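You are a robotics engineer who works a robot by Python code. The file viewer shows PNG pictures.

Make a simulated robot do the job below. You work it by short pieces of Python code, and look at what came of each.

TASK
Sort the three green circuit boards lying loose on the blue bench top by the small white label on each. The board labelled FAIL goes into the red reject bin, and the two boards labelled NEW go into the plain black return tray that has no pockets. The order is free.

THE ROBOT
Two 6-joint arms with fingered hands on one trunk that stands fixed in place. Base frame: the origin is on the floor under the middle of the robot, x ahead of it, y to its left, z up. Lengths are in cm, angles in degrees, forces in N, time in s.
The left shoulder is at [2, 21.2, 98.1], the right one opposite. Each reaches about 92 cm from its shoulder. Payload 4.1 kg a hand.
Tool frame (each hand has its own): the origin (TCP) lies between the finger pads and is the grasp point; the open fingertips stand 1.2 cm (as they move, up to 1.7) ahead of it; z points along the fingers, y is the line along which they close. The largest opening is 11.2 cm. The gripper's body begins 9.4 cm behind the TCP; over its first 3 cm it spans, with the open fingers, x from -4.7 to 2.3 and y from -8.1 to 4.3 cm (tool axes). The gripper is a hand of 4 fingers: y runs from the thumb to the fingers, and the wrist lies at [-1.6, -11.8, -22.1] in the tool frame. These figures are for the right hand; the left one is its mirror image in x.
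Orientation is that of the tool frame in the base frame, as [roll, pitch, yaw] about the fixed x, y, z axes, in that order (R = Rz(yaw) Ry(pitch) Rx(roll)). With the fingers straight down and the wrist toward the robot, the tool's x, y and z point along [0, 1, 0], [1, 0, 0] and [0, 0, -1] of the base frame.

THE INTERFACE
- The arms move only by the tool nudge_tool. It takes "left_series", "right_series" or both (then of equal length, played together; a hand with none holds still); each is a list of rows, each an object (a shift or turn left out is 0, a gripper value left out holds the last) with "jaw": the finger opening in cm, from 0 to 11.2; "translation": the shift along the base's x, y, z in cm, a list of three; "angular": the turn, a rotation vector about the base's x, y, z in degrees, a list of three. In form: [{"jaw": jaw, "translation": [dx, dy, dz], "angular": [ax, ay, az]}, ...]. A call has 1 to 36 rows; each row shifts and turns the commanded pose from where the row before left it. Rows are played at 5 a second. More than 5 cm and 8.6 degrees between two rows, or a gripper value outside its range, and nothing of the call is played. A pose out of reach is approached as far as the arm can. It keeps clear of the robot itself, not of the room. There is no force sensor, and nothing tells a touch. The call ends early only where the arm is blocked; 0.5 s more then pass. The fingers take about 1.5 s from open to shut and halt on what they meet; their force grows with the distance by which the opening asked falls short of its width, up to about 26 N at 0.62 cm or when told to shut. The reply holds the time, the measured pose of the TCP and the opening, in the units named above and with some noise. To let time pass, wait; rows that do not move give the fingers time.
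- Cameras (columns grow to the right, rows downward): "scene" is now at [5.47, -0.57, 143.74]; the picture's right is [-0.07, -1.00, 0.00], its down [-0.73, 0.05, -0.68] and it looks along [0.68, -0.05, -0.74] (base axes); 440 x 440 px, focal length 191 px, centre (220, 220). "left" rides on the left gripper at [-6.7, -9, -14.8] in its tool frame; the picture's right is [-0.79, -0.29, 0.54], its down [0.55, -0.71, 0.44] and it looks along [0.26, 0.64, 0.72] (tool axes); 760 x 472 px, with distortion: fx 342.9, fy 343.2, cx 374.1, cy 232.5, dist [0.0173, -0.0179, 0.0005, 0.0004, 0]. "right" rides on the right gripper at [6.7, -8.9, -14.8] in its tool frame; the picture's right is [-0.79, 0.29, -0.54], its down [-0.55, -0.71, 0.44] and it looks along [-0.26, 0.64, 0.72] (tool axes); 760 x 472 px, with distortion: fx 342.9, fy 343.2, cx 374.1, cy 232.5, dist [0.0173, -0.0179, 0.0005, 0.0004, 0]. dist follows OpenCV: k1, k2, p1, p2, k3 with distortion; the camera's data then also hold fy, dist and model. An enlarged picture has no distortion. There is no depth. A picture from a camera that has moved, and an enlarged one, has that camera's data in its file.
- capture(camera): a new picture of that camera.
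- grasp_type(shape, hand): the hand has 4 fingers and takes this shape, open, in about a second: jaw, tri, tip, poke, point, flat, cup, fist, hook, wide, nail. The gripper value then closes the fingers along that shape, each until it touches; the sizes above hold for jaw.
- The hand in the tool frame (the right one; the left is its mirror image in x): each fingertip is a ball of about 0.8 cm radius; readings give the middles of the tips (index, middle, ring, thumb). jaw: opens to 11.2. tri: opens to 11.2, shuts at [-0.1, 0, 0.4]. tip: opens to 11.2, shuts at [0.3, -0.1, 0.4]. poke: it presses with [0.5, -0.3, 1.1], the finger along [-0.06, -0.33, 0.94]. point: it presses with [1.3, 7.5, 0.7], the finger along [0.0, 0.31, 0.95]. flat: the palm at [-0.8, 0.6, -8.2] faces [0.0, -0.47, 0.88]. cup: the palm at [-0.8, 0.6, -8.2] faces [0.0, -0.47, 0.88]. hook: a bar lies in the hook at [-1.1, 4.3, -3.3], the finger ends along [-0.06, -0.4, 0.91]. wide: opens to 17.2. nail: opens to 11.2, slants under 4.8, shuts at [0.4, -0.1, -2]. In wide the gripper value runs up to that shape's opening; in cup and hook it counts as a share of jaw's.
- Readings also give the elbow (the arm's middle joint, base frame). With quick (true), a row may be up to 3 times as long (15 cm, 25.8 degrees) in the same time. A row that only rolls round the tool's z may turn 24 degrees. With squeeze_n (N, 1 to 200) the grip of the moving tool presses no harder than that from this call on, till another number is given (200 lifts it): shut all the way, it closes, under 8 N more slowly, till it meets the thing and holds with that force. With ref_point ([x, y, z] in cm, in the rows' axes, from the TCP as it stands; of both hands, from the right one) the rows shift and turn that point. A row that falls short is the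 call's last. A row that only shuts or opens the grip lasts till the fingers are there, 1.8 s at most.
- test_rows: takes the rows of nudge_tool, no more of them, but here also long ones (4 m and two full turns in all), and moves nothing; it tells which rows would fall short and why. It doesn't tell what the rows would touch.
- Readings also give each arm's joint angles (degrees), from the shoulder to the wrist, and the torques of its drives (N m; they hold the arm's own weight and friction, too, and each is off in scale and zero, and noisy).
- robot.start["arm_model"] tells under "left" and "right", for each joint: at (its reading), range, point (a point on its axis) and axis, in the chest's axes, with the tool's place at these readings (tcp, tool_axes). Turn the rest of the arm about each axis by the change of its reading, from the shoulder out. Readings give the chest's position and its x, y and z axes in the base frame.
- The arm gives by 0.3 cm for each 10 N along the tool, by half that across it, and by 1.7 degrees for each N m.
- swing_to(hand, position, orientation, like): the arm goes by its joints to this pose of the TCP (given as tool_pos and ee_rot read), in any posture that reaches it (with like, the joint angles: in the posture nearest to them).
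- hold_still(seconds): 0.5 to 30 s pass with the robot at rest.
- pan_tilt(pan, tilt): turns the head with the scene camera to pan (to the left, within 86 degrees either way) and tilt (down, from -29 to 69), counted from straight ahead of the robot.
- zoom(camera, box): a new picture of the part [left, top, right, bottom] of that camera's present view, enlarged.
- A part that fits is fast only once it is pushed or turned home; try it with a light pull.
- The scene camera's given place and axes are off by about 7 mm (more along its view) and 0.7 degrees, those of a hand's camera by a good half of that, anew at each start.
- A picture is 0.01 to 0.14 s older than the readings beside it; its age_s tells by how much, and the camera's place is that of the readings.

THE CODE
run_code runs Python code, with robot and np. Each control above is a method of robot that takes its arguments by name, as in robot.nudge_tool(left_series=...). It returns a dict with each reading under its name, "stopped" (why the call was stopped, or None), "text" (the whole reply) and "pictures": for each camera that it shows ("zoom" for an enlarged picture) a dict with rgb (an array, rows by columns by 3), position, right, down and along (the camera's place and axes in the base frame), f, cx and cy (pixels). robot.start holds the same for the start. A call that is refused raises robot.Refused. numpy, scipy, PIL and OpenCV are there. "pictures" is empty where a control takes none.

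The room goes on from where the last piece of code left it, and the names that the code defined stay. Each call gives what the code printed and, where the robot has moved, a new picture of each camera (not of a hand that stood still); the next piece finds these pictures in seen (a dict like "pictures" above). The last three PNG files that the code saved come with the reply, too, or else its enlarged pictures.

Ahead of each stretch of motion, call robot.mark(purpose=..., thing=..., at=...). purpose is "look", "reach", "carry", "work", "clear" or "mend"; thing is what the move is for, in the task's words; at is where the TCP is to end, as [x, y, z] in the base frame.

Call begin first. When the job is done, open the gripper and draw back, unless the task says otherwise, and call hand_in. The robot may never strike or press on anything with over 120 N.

Request:
begin()

```text
The code runs in /workdir/runs/start0.
time: 0.0
left_tool_pos: [51.83, 11.84, 112.43]
left_ee_rot: [180.0, 0.1, 78.4]
left_grip_width: 11.16
left_shape: jaw
left_fingertips: [[-1.2, 6.31, 0.38], [1.12, 6.45, 0.35], [3.39, 6.43, -0.06], [-0.01, -6.47, 0.2]]
left_joint angles: [-31.3, 15.1, 0.0, 94.4, -36.2, 48.6, 32.3]
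left_joint torques: [-4.74, -9.63, 0.34, -6.48, -1.15, -0.9, 0.02]
left_elbow: [13.39, 26.51, 133.53]
right_tool_pos: [39.57, -24.22, 122.56]
right_ee_rot: [-179.9, 0.0, 78.4]
right_grip_width: 11.15
right_shape: jaw
right_fingertips: [[1.19, 6.31, 0.41], [-1.13, 6.4, 0.41], [-3.46, 6.35, 0.08], [-0.01, -6.41, 0.16]]
right_joint angles: [-37.4, -4.8, 0.0, 96.2, -43.5, 75.5, 48.6]
right_joint torques: [-2.16, -2.83, -0.7, -5.51, -1.37, -0.7, 0.02]
right_elbow: [2.4, -33.76, 133.28]
chest position: [0.07, -0.02, 98.0]
chest axes: [[1.0, 0.0, 0.0], [0.0, 1.0, 0.0], [0.0, 0.0, 1.0]]
head pan, tilt: [-3.9, 47.4]
at 0 s; pictures: scene, right, left
```

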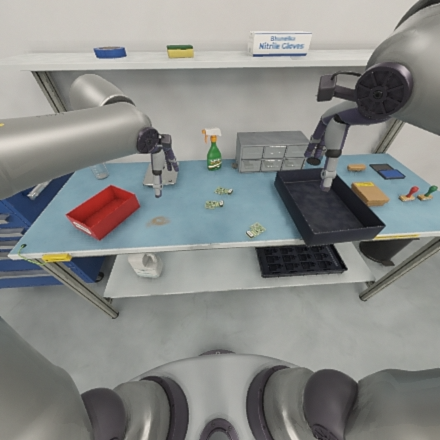

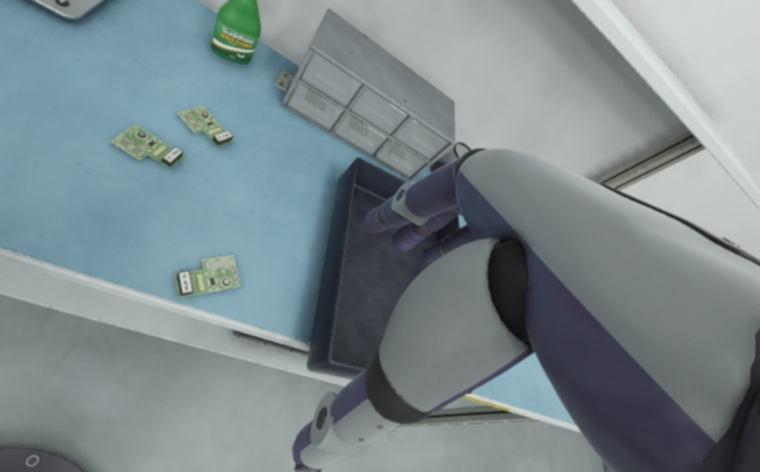

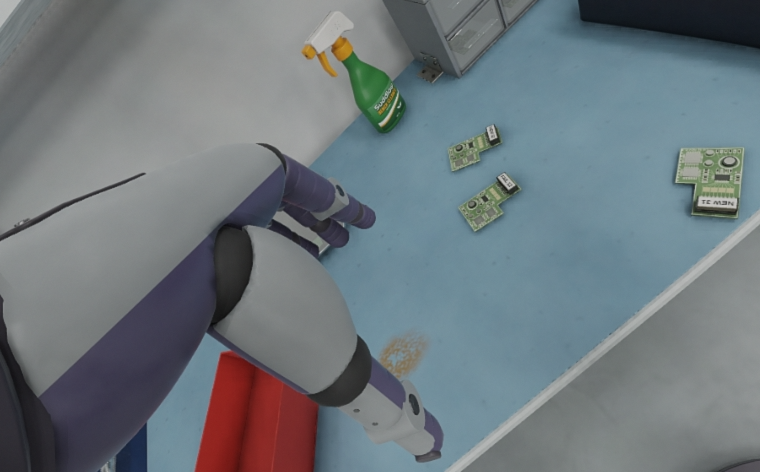

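```python
import json
from PIL import Image
S=robot.start
print(S.keys())
for k,p in S['pictures'].items():
    print(k,{a:(b if a!='rgb' else b.shape) for a,b in p.items()})
print(S['arm_model'])
z1=robot.zoom(camera='left',box=[430,110,550,240])
z2=robot.zoom(camera='left',box=[650,130,760,240])
z3=robot.zoom(camera='right',box=[100,90,250,190])
for z in (z1,z2,z3):
    print({a:(b if a!='rgb' else b.shape) for a,b in z['pictures']['zoom'].items()})
```

```text
dict_keys(['stopped', 'text', 'time', 'left_tool_pos', 'left_ee_rot', 'left_grip_width', 'left_shape', 'left_fingertips', 'left_joint angles', 'left_joint torques', 'left_elbow', 'right_tool_pos', 'right_ee_rot', 'right_grip_width', 'right_shape', 'right_fingertips', 'right_joint angles', 'right_joint torques', 'right_elbow', 'chest position', 'chest axes', 'head pan, tilt', 'pictures', 'arm_model'])
scene {'position': array([  5.47,  -0.57, 143.74]), 'right': array([-0.0675, -0.9977,  0.    ]), 'down': array([-0.7339,  0.0497, -0.6774]), 'along': array([ 0.6759, -0.0457, -0.7356]), 'f': 191.3, 'cx': 220.0, 'cy': 220.0, 'age_s': 0.032, 'rgb': (440, 440, 3)}
right {'position': array([ 32.26, -15.96, 137.36]), 'right': array([ 0.1217, -0.8334,  0.5391]), 'down': array([-0.8067, -0.3995, -0.4354]), 'along': array([ 0.5783, -0.3818, -0.721 ]), 'f': 342.9, 'cx': 374.1, 'cy': 232.5, 'fy': 343.2, 'dist': array([ 0.0173, -0.0179,  0.0005,  0.0004,  0.    ]), 'model': 'radial', 'age_s': 0.031, 'rgb': (472, 760, 3)}
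left {'position': array([ 41.88,   7.13, 127.26]), 'right': array([-0.4398, -0.7192, -0.5379]), 'down': array([-0.5846,  0.684 , -0.4364]), 'along': array([ 0.6818,  0.1225, -0.7212]), 'f': 342.9, 'cx': 374.1, 'cy': 232.5, 'fy': 343.2, 'dist': array([ 0.0173, -0.0179,  0.0005,  0.0004,  0.    ]), 'model': 'radial', 'age_s': 0.045, 'rgb': (472, 760, 3)}
{'left': {'at': [-31.33, 15.09, 0.0, 94.44, -36.2, 48.62, 32.31], 'range': [[-129.0, 129.0], [-84.0, 118.0], [0.0, 0.0], [2.0, 147.0], [-164.0, 164.0], [-115.0, 115.0], [-172.0, 172.0]], 'point': [[2.0, 15.66, -15.14], [2.0, 21.19, 0.0], [4.48, 23.47, 10.65], [13.28, 26.74, 35.22], [21.55, 22.16, 37.34], [40.6, 15.82, 36.57], [44.73, 14.97, 30.98]], 'axis': [[0.0, 0.3429, 0.9394], [0.52, 0.8024, -0.2929], [0.0, 0.0, 0.0], [0.52, 0.8024, -0.2929], [-0.805, 0.575, 0.1461], [0.5883, 0.7419, 0.3217], [-0.5896, 0.1213, 0.7986]], 'slides': [False, False, False, False, False, False, False], 'tcp': [51.85, 11.82, 14.43], 'tool_axes': [[0.2014, 0.9795, 0.0], [0.9795, -0.2014, 0.0001], [0.0001, -0.0001, -1.0]]}, 'right': {'at': [-37.35, -4.79, 0.0, 96.2, -43.46, 75.47, 48.62], 'range': [[-129.0, 129.0], [-84.0, 118.0], [0.0, 0.0], [2.0, 147.0], [-164.0, 164.0], [-115.0, 115.0], [-172.0, 172.0]], 'point': [[2.0, -15.66, -15.14], [2.0, -21.19, 0.0], [1.26, -25.54, 10.26], [2.41, -33.72, 35.23], [9.62, -29.72, 40.33], [27.63, -23.49, 46.68], [31.76, -24.34, 41.09]], 'axis': [[0.0, 0.3429, -0.9394], [-0.6067, 0.7467, 0.2726], [0.0, 0.0, 0.0], [-0.6067, 0.7467, 0.2726], [0.7947, 0.5782, 0.1849], [-0.4539, 0.7682, -0.4516], [0.5895, -0.1211, -0.7986]], 'slides': [False, False, False, False, False, False, False], 'tcp': [39.54, -24.25, 24.55], 'tool_axes': [[0.2013, 0.9795, 0.0], [0.9796, -0.2013, 0.0], [0.0, 0.0, -1.0]]}}
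{'position': array([ 41.88,   7.13, 127.26]), 'right': array([-0.4398, -0.7192, -0.5379]), 'down': array([-0.5846,  0.684 , -0.4364]), 'along': array([ 0.6818,  0.1225, -0.7212]), 'f': 1249.6, 'cx': -41.1, 'cy': 445.3, 'age_s': 0.045, 'rgb': (473, 760, 3)}
{'position': array([ 41.88,   7.13, 127.26]), 'right': array([-0.4398, -0.7192, -0.5379]), 'down': array([-0.5846,  0.684 , -0.4364]), 'along': array([ 0.6818,  0.1225, -0.7212]), 'f': 1460.8, 'cx': -944.4, 'cy': 441.4, 'age_s': 0.045, 'rgb': (473, 760, 3)}
{'position': array([ 32.26, -15.96, 137.36]), 'right': array([ 0.1217, -0.8334,  0.5391]), 'down': array([-0.8067, -0.3995, -0.4354]), 'along': array([ 0.5783, -0.3818, -0.721 ]), 'f': 1620.3, 'cx': 1319.5, 'cy': 672.6, 'age_s': 0.031, 'rgb': (473, 760, 3)}
at 0 s; pictures: 002_zoom.png, 003_zoom.png, 004_zoom.png
```

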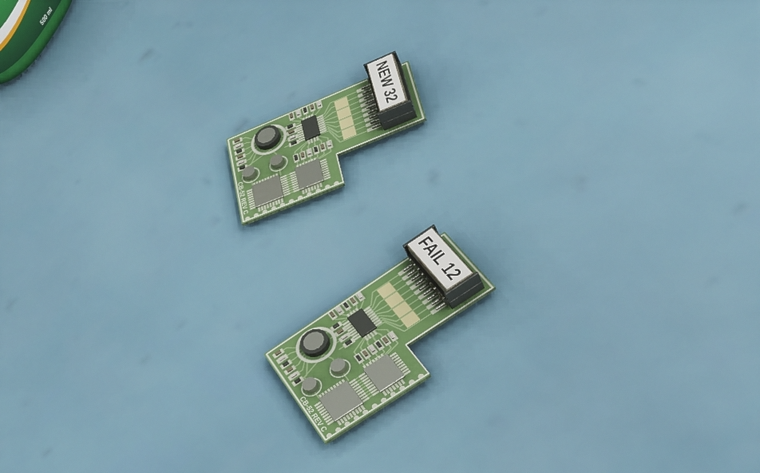

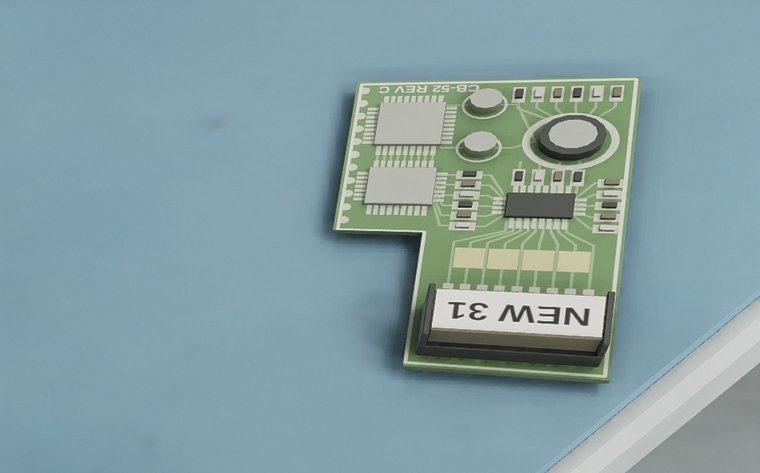

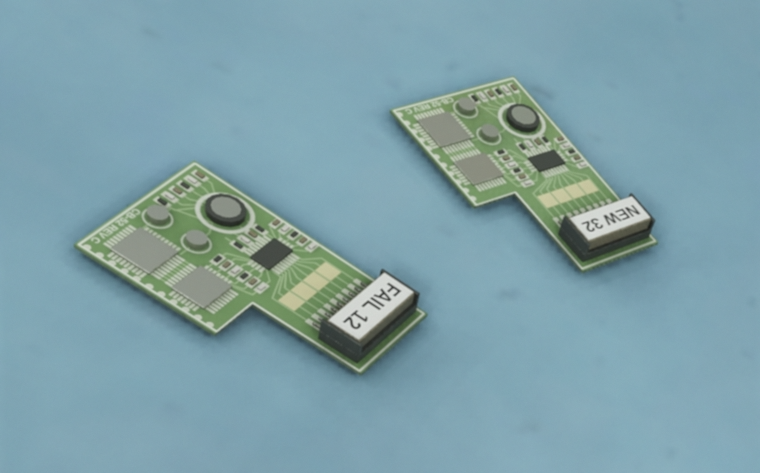

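```python
Z={'L1':z1['pictures']['zoom'],'L2':z2['pictures']['zoom'],'R1':z3['pictures']['zoom']}
Z['R2']=robot.zoom(camera='right',box=[160,235,260,315])['pictures']['zoom']
Z['S1']=robot.zoom(camera='scene',box=[190,170,280,260])['pictures']['zoom']
Z['S2']=robot.zoom(camera='scene',box=[260,140,410,270])['pictures']['zoom']
```

```text
at 0 s; pictures: 005_zoom.png, 006_zoom.png, 007_zoom.png
```

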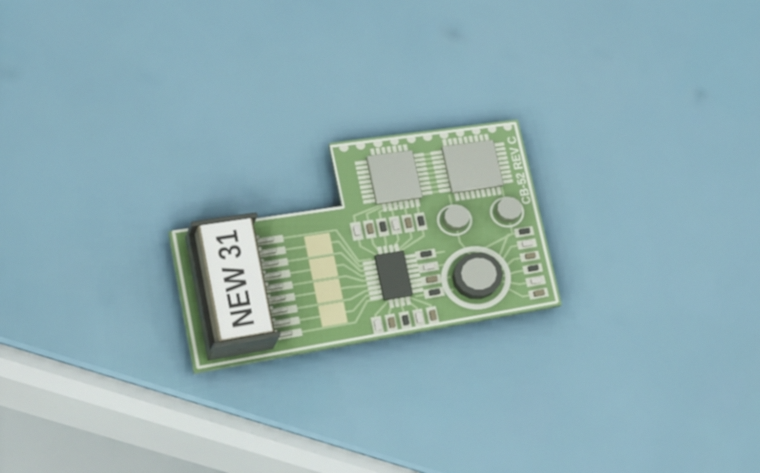

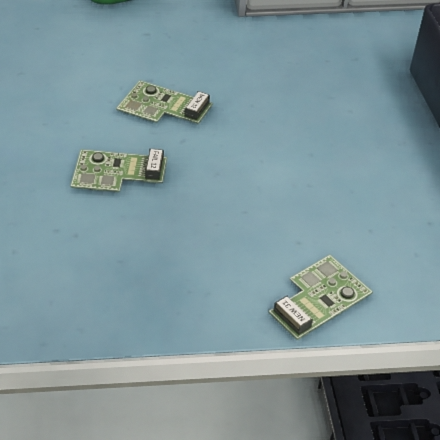

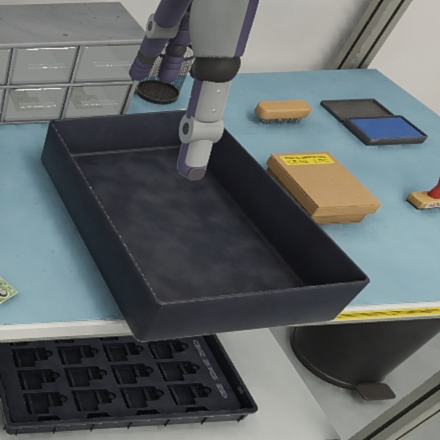

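```python
Z['S3']=robot.zoom(camera='scene',box=[50,150,170,270])['pictures']['zoom']
Z['S4']=robot.zoom(camera='scene',box=[120,100,320,300])['pictures']['zoom']
Z['S5']=robot.zoom(camera='scene',box=[240,200,400,320])['pictures']['zoom']
```

```text
at 0 s; pictures: 008_zoom.png, 009_zoom.png, 010_zoom.png
```

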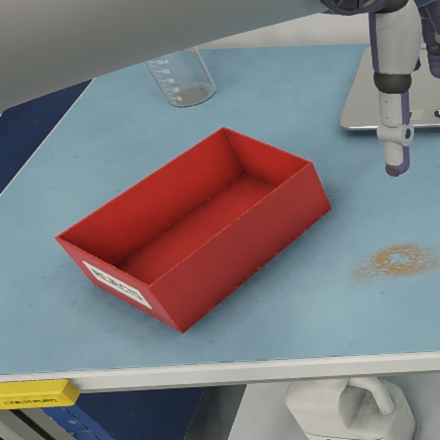

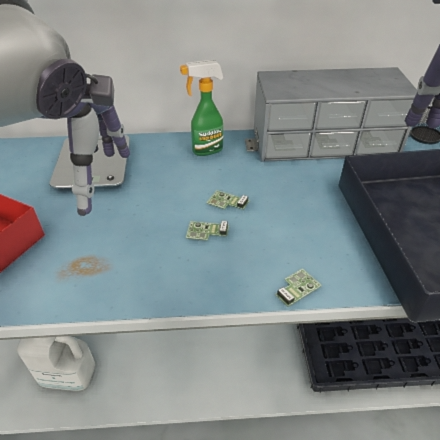

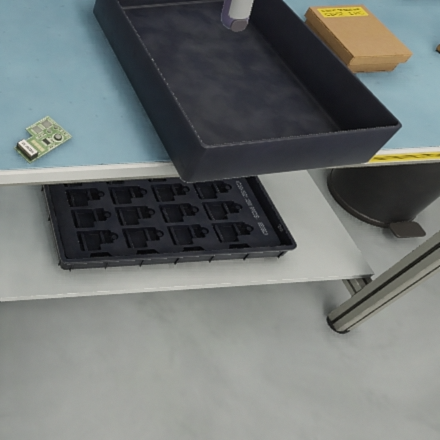

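```python
def ray(p,uv):
    d=p['along']+p['right']*(uv[0]-p['cx'])/p['f']+p['down']*(uv[1]-p['cy'])/p.get('fy',p['f'])
    return np.array(p['position'],float),d/np.linalg.norm(d)
def tri(obs):
    A=np.zeros((3,3));b=np.zeros(3)
    for p,uv in obs:
        o,d=ray(p,uv);M=np.eye(3)-np.outer(d,d);A+=M;b+=M@o
    x=np.linalg.solve(A,b)
    res=[np.linalg.norm(np.cross(x-ray(p,uv)[0],ray(p,uv)[1])) for p,uv in obs]
    return x,np.round(res,2)
def onz(p,uv,z):
    o,d=ray(p,uv);return o+d*(z-o[2])/d[2]
def proj(p,x):
    v=np.array(x,float)-p['position'];w=v@p['along']
    return np.array([p['cx']+p['f']*(v@p['right'])/w,p['cy']+p.get('fy',p['f'])*(v@p['down'])/w])
pts={'N32':{'L1':[(243,224),(227,139),(408,62),(425,122),(338,155),(344,184)],'R1':[(391,110),(514,77),(657,240),(583,270),(513,195),(474,206)],'S1':[(117,108),(139,80),(212,104),(199,123),(164,112),(157,121)]},
'F':{'L1':[(326,442),(266,354),(445,233),(495,288),(408,345),(430,375)],'R1':[(76,245),(195,163),(425,314),(359,373),(251,303),(215,333)],'S1':[(71,185),(81,150),(165,153),(163,181),(123,180),(120,190)]},
'N31':{'L2':[(359,82),(640,77),(608,381),(404,365),(421,233),(334,230)],'R2':[(517,121),(560,303),(196,371),(171,231),(342,207),(330,144)],'S1':[(329,255),(373,291),(298,338),(269,310),(303,290),(290,278)]}}
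for b,o in pts.items():
    print(b)
    X=[]
    for i in range(6):
        x,r=tri([(Z[k],v[i]) for k,v in o.items()])
        x2,r2=tri([(Z[k],v[i]) for k,v in o.items() if k!='S1'])
        X.append(x2)
        print('ABCDEF'[i],x.round(2),r,x2.round(2),r2)
    X=np.array(X);print(np.linalg.norm(X-np.roll(X,-1,0),axis=1).round(2))
```

```text
N32
A [80.26 -2.1  83.74] [0.42 0.43 0.71] [79.79 -1.87 84.64] [0.16 0.16]
B [84.94 -4.73 83.61] [0.46 0.39 0.67] [84.36 -4.51 84.58] [0.18 0.18]
C [ 80.77 -12.06  83.39] [0.47 0.4  0.64] [ 80.13 -11.75  84.52] [0.18 0.18]
D [ 77.74 -10.3   83.32] [0.37 0.4  0.59] [77.26 -9.99 84.24] [0.15 0.15]
E [79.38 -6.94 83.64] [0.46 0.38 0.6 ] [78.86 -6.69 84.59] [0.23 0.23]
F [77.96 -6.07 83.66] [0.42 0.4  0.62] [77.49 -5.82 84.57] [0.2 0.2]
[5.29 8.39 3.38 3.68 1.63 4.57]
F
A [68.73  2.63 84.06] [0.36 0.38 0.56] [68.45  2.78 84.8 ] [0.19 0.19]
B [73.98  1.61 83.81] [0.41 0.41 0.64] [73.54  1.76 84.75] [0.19 0.19]
C [72.16 -6.58 84.2 ] [0.32 0.26 0.32] [71.96 -6.42 84.65] [0.23 0.23]
D [68.83 -5.97 83.89] [0.39 0.39 0.51] [68.52 -5.74 84.65] [0.24 0.24]
E [69.62 -2.24 83.73] [0.43 0.47 0.65] [69.16 -2.03 84.85] [0.2 0.2]
F [67.91 -1.89 83.9 ] [0.37 0.4  0.55] [67.62 -1.68 84.68] [0.21 0.21]
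[5.19 8.34 3.5  3.76 1.59 4.54]
N31
A [ 58.67 -19.91  83.71] [0.47 0.3  0.27] [ 58.51 -19.67  84.4 ] [0.33 0.33]
B [ 54.2  -22.66  83.85] [0.43 0.33 0.21] [ 54.11 -22.43  84.37] [0.34 0.34]
C [ 49.63 -15.47  83.97] [0.37 0.34 0.2 ] [ 49.59 -15.29  84.37] [0.32 0.32]
D [ 52.61 -13.6   84.01] [0.36 0.32 0.22] [ 52.55 -13.42  84.47] [0.3 0.3]
E [ 54.71 -16.84  83.84] [0.41 0.33 0.22] [ 54.62 -16.64  84.36] [0.33 0.33]
F [ 56.17 -15.97  83.8 ] [0.41 0.33 0.27] [ 56.04 -15.74  84.42] [0.31 0.31]
[5.19 8.45 3.5  3.83 1.69 4.64]
at 0 s; pictures: none, as the robot has not moved
```

```python
Z['R3']=robot.zoom(camera='right',box=[270,130,480,400])['pictures']['zoom']
Z['L3']=robot.zoom(camera='left',box=[170,330,370,472])['pictures']['zoom']
Z['L4']=robot.zoom(camera='left',box=[540,0,760,137])['pictures']['zoom']
zs=83.6
for n,uv in {'bin front right bottom':(183,333),'bin back right bottom':(331,208),'bin front left bottom':(95,285)}.items():
    print(n,onz(Z['S3'],uv,zs).round(1))
for h in (6,7,8,9):
    print(h,[onz(Z['S3'],uv,zs+h).round(1) for uv in [(149,286),(312,163),(223,127),(55,238)]])
print('tray bottom',[onz(Z['S2'],uv,zs).round(1) for uv in [(138,343),(41,160),(335,319)]])
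for h in (6,7,8,9):
    print(h,[onz(Z['S2'],uv,zs+h).round(1) for uv in [(159,304),(50,121),(215,110),(369,280)]])
print('bottle',onz(Z['S4'],(207,155),zs),'cab',onz(Z['S4'],(263,161),zs),'edge',onz(Z['S4'],(10,327),zs),onz(Z['S4'],(400,306),zs))
```

```text
bin front right bottom [52.9 43.  83.6]
bin back right bottom [71.4 31.5 83.6]
bin front left bottom [60.4 55.2 83.6]
6 [array([54.4, 44.2, 89.6]), array([72.9, 32.2, 89.6]), array([80.9, 45.1, 89.6]), array([62.1, 56.9, 89.6])]
7 [array([53.5, 43.3, 90.6]), array([71.7, 31.6, 90.6]), array([79.5, 44.2, 90.6]), array([61. , 55.8, 90.6])]
8 [array([52.6, 42.5, 91.6]), array([70.4, 31. , 91.6]), array([78.1, 43.4, 91.6]), array([60. , 54.8, 91.6])]
9 [array([51.7, 41.7, 92.6]), array([69.2, 30.4, 92.6]), array([76.7, 42.5, 92.6]), array([58.9, 53.7, 92.6])]
tray bottom [array([ 44.7, -36.2,  83.6]), array([ 83.6, -33.7,  83.6]), array([ 46.7, -63.9,  83.6])]
6 [array([ 46.2, -37.4,  89.6]), array([ 86.5, -34.8,  89.6]), array([ 88. , -64.6,  89.6]), array([ 48.2, -65.8,  89.6])]
7 [array([ 45.5, -36.7,  90.6]), array([ 85. , -34.2,  90.6]), array([ 86.4, -63.4,  90.6]), array([ 47.5, -64.6,  90.6])]
8 [array([ 44.7, -36.1,  91.6]), array([ 83.5, -33.5,  91.6]), array([ 84.9, -62.3,  91.6]), array([ 46.7, -63.4,  91.6])]
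9 [array([ 44. , -35.4,  92.6]), array([ 82. , -32.9,  92.6]), array([ 83.4, -61.1,  92.6]), array([ 45.9, -62.2,  92.6])]
bottle [98.67432054 -3.54958814 83.6       ] cab [ 95.0417745  -17.43820586  83.6       ] edge [48.55941678 32.45549685 83.6       ] [ 48.43116009 -35.57472463  83.6       ]
at 0 s; pictures: 011_zoom.png, 012_zoom.png, 013_zoom.png
```

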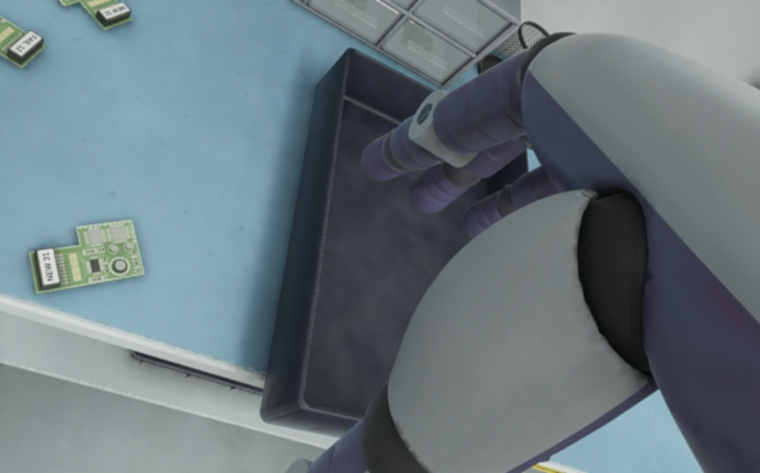

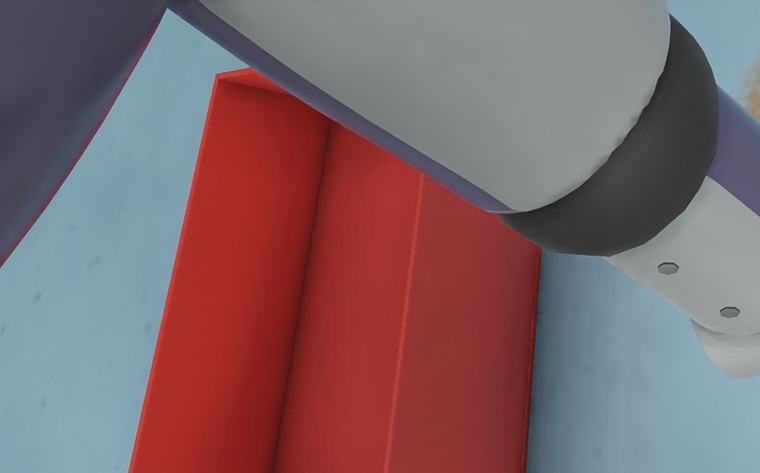

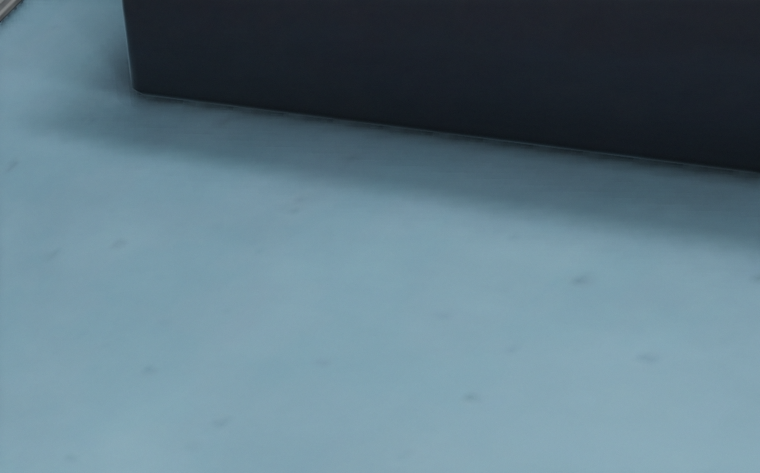

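```python
from scipy.spatial.transform import Rotation as Rot, Slerp
from scipy.optimize import least_squares
import cv2
def Rh(head):  # fingers down, tool y at heading
    return Rot.from_euler('xyz',[180,0,90+head],degrees=True)
cmd={'left':[np.array(S['left_tool_pos'],float),Rot.from_euler('xyz',[180,0,78.4],degrees=True)],
     'right':[np.array(S['right_tool_pos'],float),Rot.from_euler('xyz',[180,0,78.4],degrees=True)]}
MODEL=np.array([(0,5.2),(0,0),(8.4,0),(8.4,3.5),(4.6,3.5),(4.6,5.2)])
def bpts(x,y,th,z,M=MODEL):
    u=np.array([np.cos(th),np.sin(th)]);v=np.array([u[1],-u[0]])
    return np.c_[np.array([x,y])+M[:,:1]*u+M[:,1:2]*v,np.full(len(M),z)]
boards={}
for b,o in pts.items():
    X=np.array([tri([(Z[k],v[i]) for k,v in o.items() if k!='S1'])[0] for i in range(6)])
    th0=np.arctan2(*(X[2]-X[1])[1::-1])
    r=least_squares(lambda q:(bpts(*q)-X).ravel(),[X[1,0],X[1,1],th0,84.5])
    boards[b]=r.x
    print(b,r.x.round(2),np.degrees(r.x[2]).round(1),np.abs(r.fun).max().round(2),'grasp',bpts(*r.x,M=np.array([(5.7,1.75)])).round(2))
def path(hand,wps,n=None,jaw=None,vmax=4.0,wmax=7.0,start=None):
    """smooth rows via waypoints [(pos,Rot)...]; corners are rounded; ease in and out"""
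    p0,r0=start or cmd[hand]
    P=[p0]+[np.array(w[0],float) for w in wps];Rs=[r0]+[w[1] for w in wps]
    seg=[max(np.linalg.norm(P[i+1]-P[i])/vmax,np.degrees((Rs[i+1]*Rs[i].inv()).magnitude())/wmax,1e-3) for i in range(len(wps))]
    T=np.r_[0,np.cumsum(seg)]
    if n is None:n=int(np.ceil(T[-1]))+2
    w=np.ones(n)
    if n>=5: w[0]=.35;w[1]=.75;w[-1]=.3;w[-2]=.7
    elif n>=3: w[0]=.6;w[-1]=.5
    s=np.r_[0,np.cumsum(w)]/w.sum()*T[-1];s[-1]=T[-1]
    Q=np.array([np.interp(s,T,np.array(P)[:,k]) for k in range(3)]).T
    RR=Slerp(T,Rot.concatenate(Rs))(np.clip(s,0,T[-1]))
    if len(wps)>1:
        Q2=Q.copy();Q2[1:-1]=.25*Q[:-2]+.5*Q[1:-1]+.25*Q[2:];Q=Q2
    rows=[]
    for i in range(n):
        row={'translation':(Q[i+1]-Q[i]).tolist(),'angular':np.degrees((RR[i+1]*RR[i].inv()).as_rotvec()).tolist()}
        if jaw is not None: row['jaw']=float(jaw)
        rows.append(row)
    return rows
def play(left=None,right=None,**kw):
    a={}
    if left and right:
        n=max(len(left),len(right));z={'translation':[0,0,0]}
        left=left+[z]*(n-len(left));right=right+[z]*(n-len(right))
    if left:a['left_series']=left
    if right:a['right_series']=right
    r=robot.nudge_tool(**a,**kw)
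    for h,rows in (('left',left),('right',right)):
        if rows:
            for row in rows:
                cmd[h][0]=cmd[h][0]+np.array(row.get('translation',[0,0,0]))
                cmd[h][1]=Rot.from_rotvec(np.radians(row.get('angular',[0,0,0])))*cmd[h][1]
            print(h,'cmd',cmd[h][0].round(2),'pos',r[h+'_tool_pos'],'rot',r[h+'_ee_rot'],'grip',r[h+'_grip_width'],'\n tips',r[h+'_fingertips'],'\n q',r[h+'_joint angles'],'tq',r[h+'_joint torques'],'elbow',r[h+'_elbow'])
    print('t',r['time'],'stopped',r['stopped'])
    return r
def test(hand,wps):
    p,r=cmd[hand];rows=[]
    for q,rr in wps:
        rows.append({'translation':(np.array(q)-p).tolist(),'angular':np.degrees((rr*r.inv()).as_rotvec()).tolist()});p=np.array(q,float);r=rr
    print(robot.test_rows(**{hand+'_series':rows})['text'])
test('left',[((70.7,-3.4,92),Rh(-11)),((70.7,-3.4,84),Rh(-11)),((70.7,-3.4,98),Rh(-11)),((65.5,43,98),Rh(-28)),((65.5,43,85),Rh(-28))])
test('right',[((52.5,-16.6,92),Rh(32)),((52.5,-16.6,84),Rh(32)),((52.5,-16.6,98),Rh(32)),((58,-48,98),Rh(0)),((58,-48,85),Rh(0)),((58,-48,98),Rh(0)),((80,-8.5,98),Rh(-30)),((80,-8.5,84),Rh(-30)),((80,-8.5,98),Rh(-30)),((71,-46,98),Rh(-20)),((71,-46,85),Rh(-20))])
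```

```text
N32 [84.32 -4.45 -2.09 84.52] -119.7 0.29 grasp [[79.97 -8.53 84.52]]
F [73.56  1.8  -1.76 84.73] -101.1 0.12 grasp [[70.74 -3.45 84.73]]
N31 [ 54.1  -22.41   2.13  84.4 ] 122.2 0.08 grasp [[ 52.53 -16.66  84.4 ]]
every row is in reach
left fingertips at the last pose, as now bent (base frame): [[70.5, 39.0, 84.7], [71.7, 40.9, 84.7], [72.8, 43.0, 85.1], [59.9, 46.0, 84.9]]
right hand would fall short: row 2, 7, 8, 9, 10 (row 2: the arm can't take that pose from this posture; short by 4.0 cm and 1.0 degrees; another posture of the arm reaches the last pose)
right fingertips at the last pose, as now bent (base frame): [[77.3, -47.1, 84.6], [76.6, -49.3, 84.6], [75.8, -51.4, 85.0], [65.0, -43.8, 84.8]]
at 0 s; pictures: scene
```

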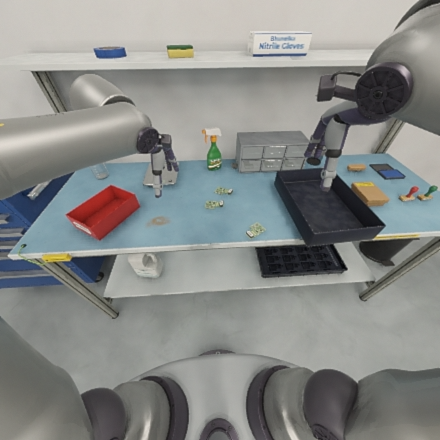

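```python
AM=S['arm_model'];CH=np.array([0,0,98.0])
def fk(hand,q,full=False):
    m=AM[hand];R=np.eye(3);t=np.zeros(3);J=[]
    for i in range(7):
        a=np.array(m['axis'][i]);p=np.array(m['point'][i])
        J.append(R@p+t+CH)
        if np.linalg.norm(a)<.5:continue
        Ri=Rot.from_rotvec(a/np.linalg.norm(a)*np.radians(q[i]-m['at'][i])).as_matrix()
        t=R@(p-Ri@p)+t;R=R@Ri
    pos=R@np.array(m['tcp'])+t+CH;Rt=Rot.from_matrix(R@np.array(m['tool_axes']).T)
    return (pos,Rt,np.array(J)) if full else (pos,Rt)
IDX=[0,1,3,4,5,6]
def ik(hand,pos,R,q0,lim=True):
    rg=np.array(AM[hand]['range'])[IDX]
    def f(x):
        q=np.zeros(7);q[IDX]=x;p,r=fk(hand,q)
        return np.r_[p-pos,np.degrees((r*R.inv()).as_rotvec())*.5]
    x0=np.clip(np.array(q0,float)[IDX],rg[:,0]+.01,rg[:,1]-.01)
    r=least_squares(f,x0,bounds=(rg[:,0],rg[:,1]) if lim else (-np.inf,np.inf))
    q=np.zeros(7);q[IDX]=r.x
    return q,np.linalg.norm(r.fun)
def allik(hand,pos,R,N=40):
    rg=np.array(AM[hand]['range']);rs=np.random.RandomState(0);out=[]
    for _ in range(N):
        q,e=ik(hand,np.array(pos,float),R,rs.uniform(rg[:,0],rg[:,1]))
        if e<.05 and not any(np.abs(q-o).max()<2 for o in out):out.append(q)
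    return out
for hand in ('right','left'):
  for name,p,h in [('N31',(52.5,-16.6,84),32),('N32',(80,-8.5,84),-30),('F',(70.7,-3.4,84),-11)]:
    print(hand,name,'from present',[np.round(v,1) for v in ik(hand,np.array(p),Rh(h),S[hand+'_joint angles'])])
    for q in allik(hand,p,Rh(h),20):print('    ',q.round(0),'elbow',fk(hand,q,True)[2][3].round(0))
```

```text
right N31 from present [array([ -7. ,  30.8,   0. , 117.4, -13.9,   1.7, -17.2]), np.float64(0.9)]
right N32 from present [array([-18.8,  82.9,   0. ,  23.6, -53.8,  58.6,  65.5]), np.float64(2.1)]
right F from present [array([-21.3,  60.1,   0. ,  77.1, -72.4,  36.7,  84.4]), np.float64(0.0)]
     [-21.  60.   0.  77. -72.  37.  84.] elbow [ 34. -15. 117.]
     [ -16.   63.    0.   51.  131.  -44. -131.] elbow [ 36. -17. 114.]
left N31 from present [array([-50.4,  66.1,   0. ,  81.2, -59.7,  61.5, 120.3]), np.float64(0.0)]
     [-50.  66.   0.  81. -60.  62. 120.] elbow [ 25.  -0. 118.]
     [-44.  69.   0.  56. 125. -70. -83.] elbow [ 28.   1. 116.]
left N32 from present [array([-24.3,  85. ,   0. ,  17.5, -18.1,  43.4,  -2.3]), np.float64(4.9)]
left F from present [array([-24.3,  63.5,   0. ,  69.8, -57.4,  27.9,  54.4]), np.float64(0.0)]
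     [-24.  64.   0.  70. -57.  28.  54.] elbow [ 34.  12. 115.]
     [ -16.   66.    0.   47.  148.  -37. -160.] elbow [ 36.  16. 112.]
at 0 s; pictures: none, as the robot has not moved
```

```python
def Rl(head,ly=0,lx=0):
    return Rh(head)*Rot.from_euler('y',ly,degrees=True)*Rot.from_euler('x',lx,degrees=True)
for hand,name,p,h in [('right','N31',(52.5,-16.6,84.3),32),('right','N32',(80,-8.5,84.3),-30),('left','N32',(80,-8.5,84.3),-30)]:
    for ly in (-20,-15,-10,-5,0,5,10,15,20):
        q,e=ik(hand,np.array(p),Rl(h,ly),S[hand+'_joint angles'])
        print(hand,name,ly,q.round(0),round(e,2),'z axis',Rl(h,ly).apply([0,0,1]).round(2),[a.round(0).tolist() for a in allik(hand,p,Rl(h,ly),8)])
```

```text
right N31 -20 [  -0.   30.    0.  130. -154.   24.  106.] 0.0 z axis [ 0.18 -0.29 -0.94] [[-0.0, 30.0, 0.0, 130.0, -154.0, 24.0, 106.0], [-10.0, 32.0, 0.0, 111.0, 83.0, -17.0, -125.0]]
right N31 -15 [   2.   30.    0.  127. -158.   17.  111.] 0.0 z axis [ 0.14 -0.22 -0.97] [[2.0, 30.0, 0.0, 127.0, -158.0, 17.0, 111.0], [-5.0, 31.0, 0.0, 109.0, 102.0, -11.0, -145.0]]
right N31 -10 [   4.   30.    0.  123. -164.   10.  118.] 0.2 z axis [ 0.09 -0.15 -0.98] []
right N31 -5 [ -7.  30.   0. 117.   4.  -1. -38.] 2.77 z axis [ 0.05 -0.07 -1.  ] []
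right N31 0 [ -7.  30.   0. 118. -16.   2. -15.] 0.91 z axis [ 0.  0. -1.] []
right N31 5 [ -2.  30.   0. 124. -60.  -4.  28.] 0.0 z axis [-0.05  0.07 -1.  ] [[-6.0, 32.0, 0.0, 110.0, 10.0, 10.0, -39.0]]
right N31 10 [ -3.  33.   0. 105.  23.  17. -50.] 0.0 z axis [-0.09  0.15 -0.98] [[-3.0, 33.0, 0.0, 105.0, 23.0, 17.0, -50.0]]
right N31 15 [ -1.  34.   0. 101.  29.  24. -55.] 0.0 z axis [-0.14  0.22 -0.97] [[-1.0, 34.0, 0.0, 101.0, 29.0, 24.0, -55.0]]
right N31 20 [  2.  36.   0.  97.  33.  30. -57.] 0.0 z axis [-0.18  0.29 -0.94] [[2.0, 36.0, 0.0, 97.0, 33.0, 30.0, -57.0]]
right N32 -20 [-22.  85.   0.  24. -64.  68.  62.] 6.07 z axis [-0.17 -0.3  -0.94] []
right N32 -15 [-21.  84.   0.  24. -62.  66.  63.] 5.09 z axis [-0.13 -0.22 -0.97] []
right N32 -10 [-20.  84.   0.  24. -59.  64.  64.] 4.09 z axis [-0.09 -0.15 -0.98] []
right N32 -5 [-20.  83.   0.  24. -56.  61.  65.] 3.1 z axis [-0.04 -0.08 -1.  ] []
right N32 0 [-19.  83.   0.  24. -54.  59.  65.] 2.1 z axis [ 0. -0. -1.] []
right N32 5 [-18.  82.   0.  23. -51.  56.  66.] 1.11 z axis [ 0.04  0.08 -1.  ] []
right N32 10 [-17.  82.   0.  23. -48.  54.  66.] 0.12 z axis [ 0.09  0.15 -0.98] []
right N32 15 [-15.  72.   0.  45. -55.  41.  80.] 0.0 z axis [ 0.13  0.22 -0.97] [[-15.0, 72.0, 0.0, 45.0, -55.0, 41.0, 80.0], [-8.0, 81.0, 0.0, 8.0, 146.0, -56.0, -134.0]]
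right N32 20 [-14.  68.   0.  56. -61.  32.  90.] 0.0 z axis [ 0.17  0.3  -0.94] [[-14.0, 68.0, 0.0, 56.0, -61.0, 32.0, 90.0], [-6.0, 73.0, 0.0, 28.0, 145.0, -43.0, -126.0]]
left N32 -20 [  -8.   85.    0.   17. -164.  -46.  154.] 6.25 z axis [-0.17 -0.3  -0.94] []
left N32 -15 [  -8.   83.    0.   21. -164.  -43.  150.] 6.21 z axis [-0.13 -0.22 -0.97] []
left N32 -10 [-22.  85.   0.  14.  -6.  46.  -7.] 5.71 z axis [-0.09 -0.15 -0.98] []
left N32 -5 [-23.  85.   0.  16. -12.  45.  -5.] 5.32 z axis [-0.04 -0.08 -1.  ] []
left N32 0 [-24.  85.   0.  17. -18.  44.  -2.] 4.95 z axis [ 0. -0. -1.] []
left N32 5 [-26.  85.   0.  19. -25.  42.   1.] 4.58 z axis [ 0.04  0.08 -1.  ] []
left N32 10 [-27.  85.   0.  21. -32.  42.   4.] 4.23 z axis [ 0.09  0.15 -0.98] []
left N32 15 [-27.  86.   0.  22. -39.  41.   7.] 3.91 z axis [ 0.13  0.22 -0.97] []
left N32 20 [-28.  87.   0.  23. -46.  41.  11.] 3.62 z axis [ 0.17  0.3  -0.94] []
at 0 s; pictures: none, as the robot has not moved
```

```python
robot.mark(purpose='reach',thing='the board labelled FAIL',at=[70.7,-3.4,84.8])
r=robot.grasp_type(shape='nail',hand='left')
print(r['left_fingertips'],r['left_grip_width'])
r=play(left=path('left',[((70.0,-2.6,96),Rh(-11.1)),((70.7,-3.2,91.5),Rh(-11.1))],jaw=4.6))
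```

```text
[[-1.19, 6.23, 0.4], [1.1, -1.44, -3.3], [2.84, -1.88, -3.67], [-0.01, -6.47, 0.2]] 10.82
left cmd [70.7 -3.2 91.5] pos [70.68, -3.43, 91.45] rot [179.9, -0.1, 79.0] grip 4.61 
 tips [[-0.91, 3.04, -1.91], [1.11, -1.55, -3.52], [2.74, -2.06, -4.58], [-0.12, -2.99, -1.7]] 
 q [-27.5, 60.6, 0.0, 60.5, -43.5, 37.6, 40.0] tq [-7.86, -21.27, 0.4, -6.18, -1.14, -0.89, 0.08] elbow [32.37, 11.47, 117.49]
t 3.6 stopped None
at 4 s; pictures: scene, left
```

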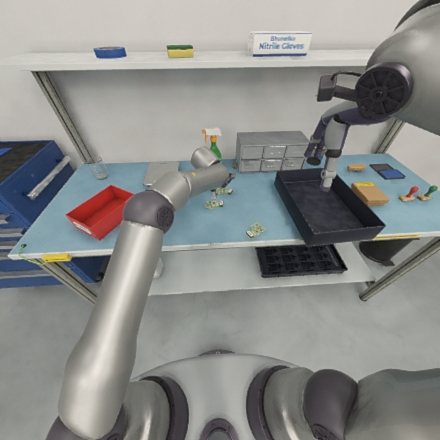

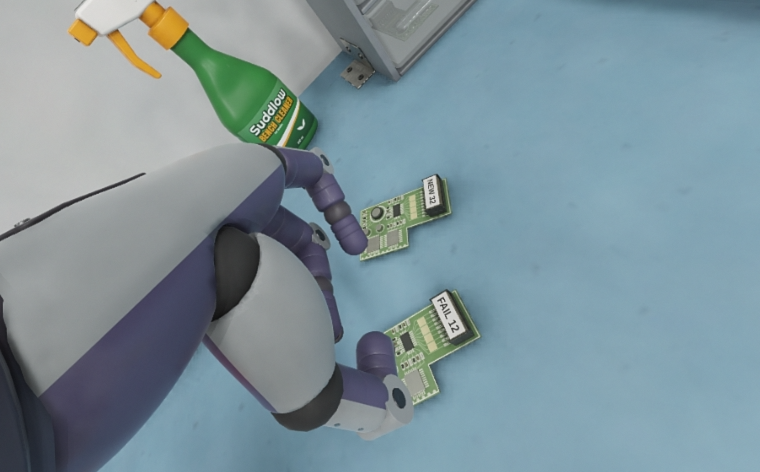

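```python
r=robot.zoom(camera='left',box=[300,270,520,430]);Z['L5']=r['pictures']['zoom'];print(r['text'])
r=robot.zoom(camera='left',box=[300,150,480,280]);Z['L6']=r['pictures']['zoom'];print(r['text'])
r=robot.zoom(camera='right',box=[0,20,260,200]);Z['R5']=r['pictures']['zoom']
print({a:b for a,b in Z['L5'].items() if a!='rgb'})
```

```text
2.97 times; it has an f, cx and cy of its own
3.64 times; it has an f, cx and cy of its own
{'position': array([ 60.52,  -8.22, 106.27]), 'right': array([-0.4336, -0.7207, -0.5409]), 'down': array([-0.5884,  0.6811, -0.4358]), 'along': array([ 0.6824,  0.1293, -0.7194]), 'f': 1018.6, 'cx': 273.9, 'cy': -111.0, 'age_s': 0.021}
at 4 s; pictures: 020_zoom.png, 021_zoom.png, 022_zoom.png
```

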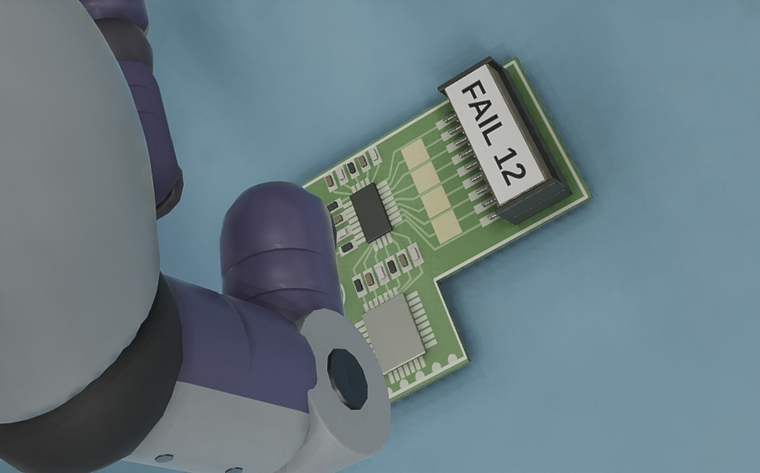

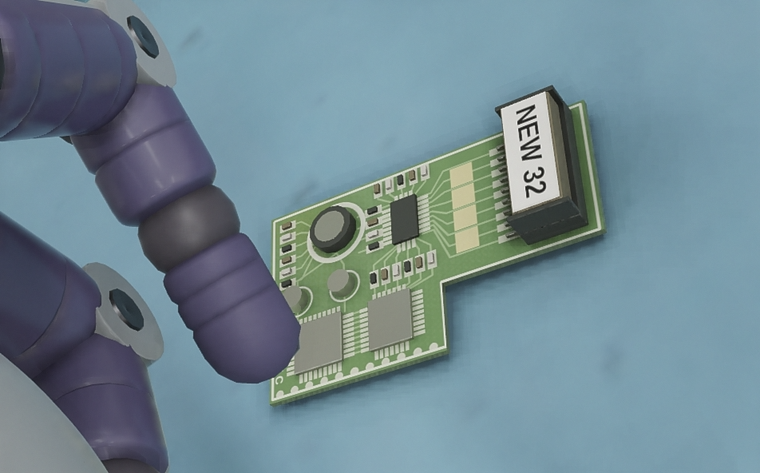

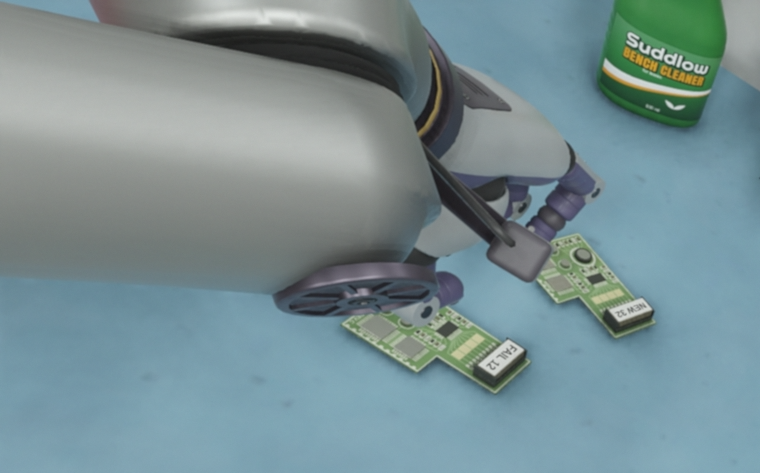

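```python
print({k:v for k,v in r.items() if k not in('pictures','text')})
OBS=[] # (picture key, board, corner index, uv)
for b,o in pts.items():
    for k,v in o.items():
        for i,uv in enumerate(v):OBS.append((k,b,i,uv))
for i,uv in zip((2,3,4,5),[(517,58),(592,197),(438,280),(468,361)]):OBS.append(('L5','F',i,uv))
for i,uv in enumerate([(272,404),(273,220),(583,100),(605,233),(444,285),(447,352)]):OBS.append(('L6','N32',i,uv))
POSE={'L1':'l0','L2':'l0','R1':'r0','R2':'r0','S1':'s0','L5':'l1','L6':'l1'}
TIPOBS=[]
def corr(p,m,n=np.zeros(6)):
    B=np.c_[p['right'],p['down'],p['along']];U,_,Vt=np.linalg.svd(B);B=U@Vt
    B2=B@Rot.from_rotvec(np.radians(m[3:]+n[3:])).as_matrix()
    q=dict(p);q['position']=p['position']+B@(m[:3]+n[:3]);q['right'],q['down'],q['along']=B2.T
    return q
BN=['F','N31','N32']
def bundle(verbose=True):
    poses=sorted(set(POSE.values()))
    def unpack(x):
        bp={b:x[3*i:3*i+3] for i,b in enumerate(BN)};z=x[9];L,W,w,l=x[10:14]
        M=np.array([(0,W),(0,0),(L,0),(L,w),(l,w),(l,W)])
        mt={c:x[14+6*i:20+6*i] for i,c in enumerate('lrs')}
        pn={c:x[32+6*i:38+6*i] for i,c in enumerate(poses)}
        return bp,z,M,mt,pn
    def f(x):
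        bp,z,M,mt,pn=unpack(x);res=[]
        cams={k:corr(Z[k],mt[v[0]],pn[v]) for k,v in POSE.items()}
        X={b:bpts(*bp[b],z,M) for b in BN}
        for k,b,i,uv in OBS:res+=list((proj(cams[k],X[b][i])-uv)/1.5)
        for k,Xw,uv in TIPOBS:res+=list((proj(corr(Z[k],mt[POSE[k][0]]),Xw)-uv)/5)
        for c in 'lrs':res+=list(mt[c]/((np.array([.25]*3+[.25]*3)) if c!='s' else np.array([.4,.4,.8,.45,.45,.45])))
        for c in poses:res+=list(pn[c]/np.array([.06]*3+[.1]*3))
        return np.array(res)
    x0=np.r_[np.concatenate([boards[b][:3] for b in BN]),84.4,8.4,5.2,3.5,4.6,np.zeros(18+6*len(poses))]
    s=least_squares(f,x0);bp,z,M,mt,pn=unpack(s.x);sd=np.sqrt(np.diag(np.linalg.inv(s.jac.T@s.jac)))
    if verbose:
        print('cost',s.cost.round(1),'n',len(s.fun),'z',z.round(2),'+-',sd[9].round(2),'dims',s.x[10:14].round(2))
        for i,b in enumerate(BN):print(b,bp[b][:2].round(2),np.degrees(bp[b][2]).round(1),'+-',sd[3*i:3*i+2].round(2),'neck',bpts(*bp[b],z,np.array([(5.7,M[3,1]/2)])).round(2))
        for c in 'lrs':print(c,mt[c].round(2))
    return bp,z,M,mt,pn
bp,zb,M,mt,pn=bundle()
def tool_of(p,hand):
    # tool pose from the camera's given pose
    B=np.c_[p['right'],p['down'],p['along']]
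    p0=S['pictures'][hand];B0=np.c_[p0['right'],p0['down'],p0['along']]
    R0=Rot.from_euler('xyz',S[hand+'_ee_rot'],degrees=True).as_matrix()
    Rt=B@B0.T@R0;c=R0.T@(p0['position']-np.array(S[hand+'_tool_pos']))
    return p['position']-Rt@c,Rt
tp,Rt=tool_of(Z['L5'],'left');print(tp,Rot.from_matrix(Rt).as_euler('xyz',degrees=True))
for k,t in (('L6',[-0.91,3.04,-1.91]),('L5',[-0.12,-2.99,-1.7])):
    print(k,proj(Z[k],tp+Rt@t),proj(corr(Z[k],mt['l']),tp+Rt@t))
```

```text
{'stopped': None, '2.56 times; it has an f, cx and cy of its own': ''}
cost 26.9 n 170 z 85.25 +- 0.25 dims [8.26 5.11 3.46 4.53]
F [72.81  1.39] -101.6 +- [0.22 0.21] neck [[69.97 -3.85 85.25]]
N31 [ 53.43 -22.31] 122.0 +- [0.2  0.21] neck [[ 51.88 -16.56  85.25]]
N32 [83.18 -4.83] -120.7 +- [0.24 0.22] neck [[78.78 -8.85 85.25]]
l [ 0.09  0.11 -0.27  0.05  0.43  0.23]
r [-0.06 -0.19  0.32 -0.16 -0.02 -0.12]
s [-0.05 -0.07 -0.85  0.32 -0.11 -0.04]
[70.467943   -3.39886709 91.47530908] [ 1.79910913e+02 -8.22133651e-02  7.88003687e+01]
L6 [256.71085781 325.93821447] [242.09471409 319.86842018]
L5 [290.89915873 244.68775879] [278.02317703 232.07462632]
at 4 s; pictures: none, as the robot has not moved
```

```python
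print(seen['left']['position'],Z['L5']['position'],Z['L6']['position'])
c=robot.capture(camera='left');print(c['text']);print(tool_of(c['pictures']['left'],'left')[0],tool_of(seen['left'],'left')[0])
print(fk('left',[-27.5, 60.6, 0.0, 60.5, -43.5, 37.6, 40.0])[0])
for i in range(4):
    c=robot.capture(camera='left');print(tool_of(c['pictures']['left'],'left')[0].round(2))
r=robot.zoom(camera='left',box=[320,200,400,280]);Z['L7']=r['pictures']['zoom']
r=robot.zoom(camera='left',box=[335,315,415,395]);Z['L8']=r['pictures']['zoom']
```

```text
[ 60.52  -8.22 106.27] [ 60.52  -8.22 106.27] [ 60.52  -8.22 106.27]
taken
[70.467943   -3.39886709 91.47530908] [70.467943   -3.39886709 91.47530908]
[70.74974949 -3.41906612 91.32919337]
[70.47 -3.4  91.48]
[70.47 -3.4  91.48]
[70.47 -3.4  91.48]
[70.47 -3.4  91.48]
at 4 s; pictures: 028_zoom.png, 029_zoom.png
```

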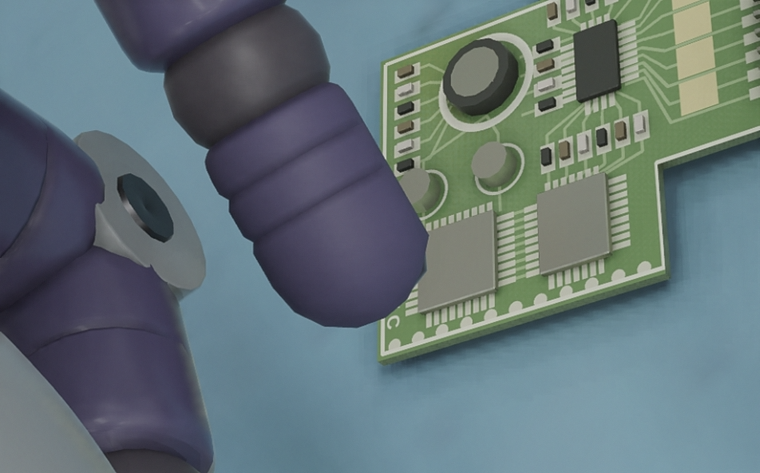

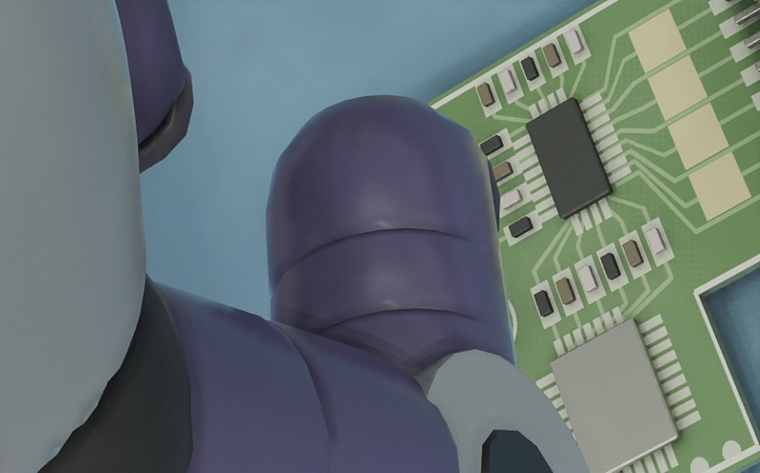

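```python
POSE['L7']='l1';POSE['L8']='l1'
TIPOBS=[('L7',tp+Rt@[-0.91,3.04,-1.91],(342,243)),('L8',tp+Rt@[-0.12,-2.99,-1.7],(380,208))]
import inspect
def bundle(verbose=True,pnoise=(.1,.12)):
    poses=sorted(set(POSE.values()))
    def unpack(x):
        bp={b:x[3*i:3*i+3] for i,b in enumerate(BN)};z=x[9];L,W,w,l=x[10:14]
        M=np.array([(0,W),(0,0),(L,0),(L,w),(l,w),(l,W)])
        mt={c:x[14+6*i:20+6*i] for i,c in enumerate('lrs')}
        pn={c:x[32+6*i:38+6*i] for i,c in enumerate(poses)}
        return bp,z,M,mt,pn
    def f(x):
        bp,z,M,mt,pn=unpack(x);res=[]
        cams={k:corr(Z[k],mt[v[0]],pn[v]) for k,v in POSE.items()}
        X={b:bpts(*bp[b],z,M) for b in BN}
        for k,b,i,uv in OBS:res+=list((proj(cams[k],X[b][i])-uv)/1.5)
        for k,Xw,uv in TIPOBS:res+=list((proj(corr(Z[k],mt[POSE[k][0]]),Xw)-uv)/(Z[k]['f']*.1/17))
        for c in 'lrs':res+=list(mt[c]/((np.array([.25]*3+[.25]*3)) if c!='s' else np.array([.4,.4,.8,.45,.45,.45])))
        for c in poses:res+=list(pn[c]/np.array([pnoise[0]]*3+[pnoise[1]]*3))
        return np.array(res)
    x0=np.r_[np.concatenate([boards[b][:3] for b in BN]),84.4,8.4,5.2,3.5,4.6,np.zeros(18+6*len(poses))]
    s=least_squares(f,x0);bp,z,M,mt,pn=unpack(s.x);sd=np.sqrt(np.diag(np.linalg.inv(s.jac.T@s.jac)))
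    if verbose:
        print('cost',s.cost.round(1),'n',len(s.fun),'z',z.round(2),'+-',sd[9].round(2),'dims',s.x[10:14].round(2))
        for i,b in enumerate(BN):print(b,bp[b][:2].round(2),np.degrees(bp[b][2]).round(1),'+-',sd[3*i:3*i+2].round(2),'neck',bpts(*bp[b],z,np.array([(5.6,M[3,1]/2)])).round(2))
        for c in 'lrs':print(c,mt[c].round(2))
        for c in poses:print(c,pn[c].round(2))
    return bp,z,M,mt,pn
bp,zb,M,mt,pn=bundle()
for k,X,uv in TIPOBS:print(k,proj(Z[k],X),proj(corr(Z[k],mt['l']),X),uv)
cam=corr(Z['L5'],mt['l'],pn['l1'])
def uvb(b,X):
    x,y,th=bp[b];u=np.array([np.cos(th),np.sin(th)]);v=np.array([u[1],-u[0]]);d=X[:2]-[x,y];return np.array([d@u,d@v]).round(2)
print('connector base',[uvb('F',onz(cam,uv,zb)) for uv in [(513,226),(571,195)]])
for h in (.5,.7,.9):print(h,[uvb('F',onz(cam,uv,zb+h)) for uv in [(499,210),(554,179),(438,88),(489,58)]])
```

```text
cost 26.6 n 174 z 85.31 +- 0.25 dims [8.26 5.11 3.46 4.53]
F [72.87  1.36] -101.6 +- [0.19 0.12] neck [[70.05 -3.78 85.31]]
N31 [ 53.48 -22.35] 122.0 +- [0.15 0.14] neck [[ 51.98 -16.69  85.31]]
N32 [83.24 -4.86] -120.7 +- [0.23 0.13] neck [[78.89 -8.79 85.31]]
l [ 0.1  -0.01 -0.3   0.03  0.35  0.22]
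r [-0.01 -0.19  0.29 -0.11 -0.01 -0.12]
s [-0.03 -0.09 -0.85  0.35 -0.1  -0.06]
l0 [ 0.04 -0.02 -0.08  0.03  0.09  0.06]
l1 [-0.03  0.04  0.04 -0.04 -0.   -0.  ]
r0 [-0.   -0.03  0.05 -0.03 -0.   -0.03]
s0 [-0.   -0.01 -0.01  0.02 -0.01 -0.  ]
L7 [357.06441144 234.2183537 ] [335.87187219 235.94476686] (342, 243)
L8 [408.61667508 222.55962964] [385.11744722 210.82836016] (380, 208)
connector base [array([6.54, 3.2 ]), array([7.92, 3.21])]
0.5 [array([6.54, 2.95]), array([7.86, 2.94]), array([ 6.46, -0.11]), array([ 7.81, -0.09])]
0.7 [array([6.59, 3.02]), array([7.9 , 3.01]), array([ 6.51, -0.01]), array([7.85, 0.01])]
0.9 [array([6.65, 3.1 ]), array([7.94, 3.09]), array([6.57, 0.1 ]), array([7.89, 0.11])]
at 4 s; pictures: none, as the robot has not moved
```

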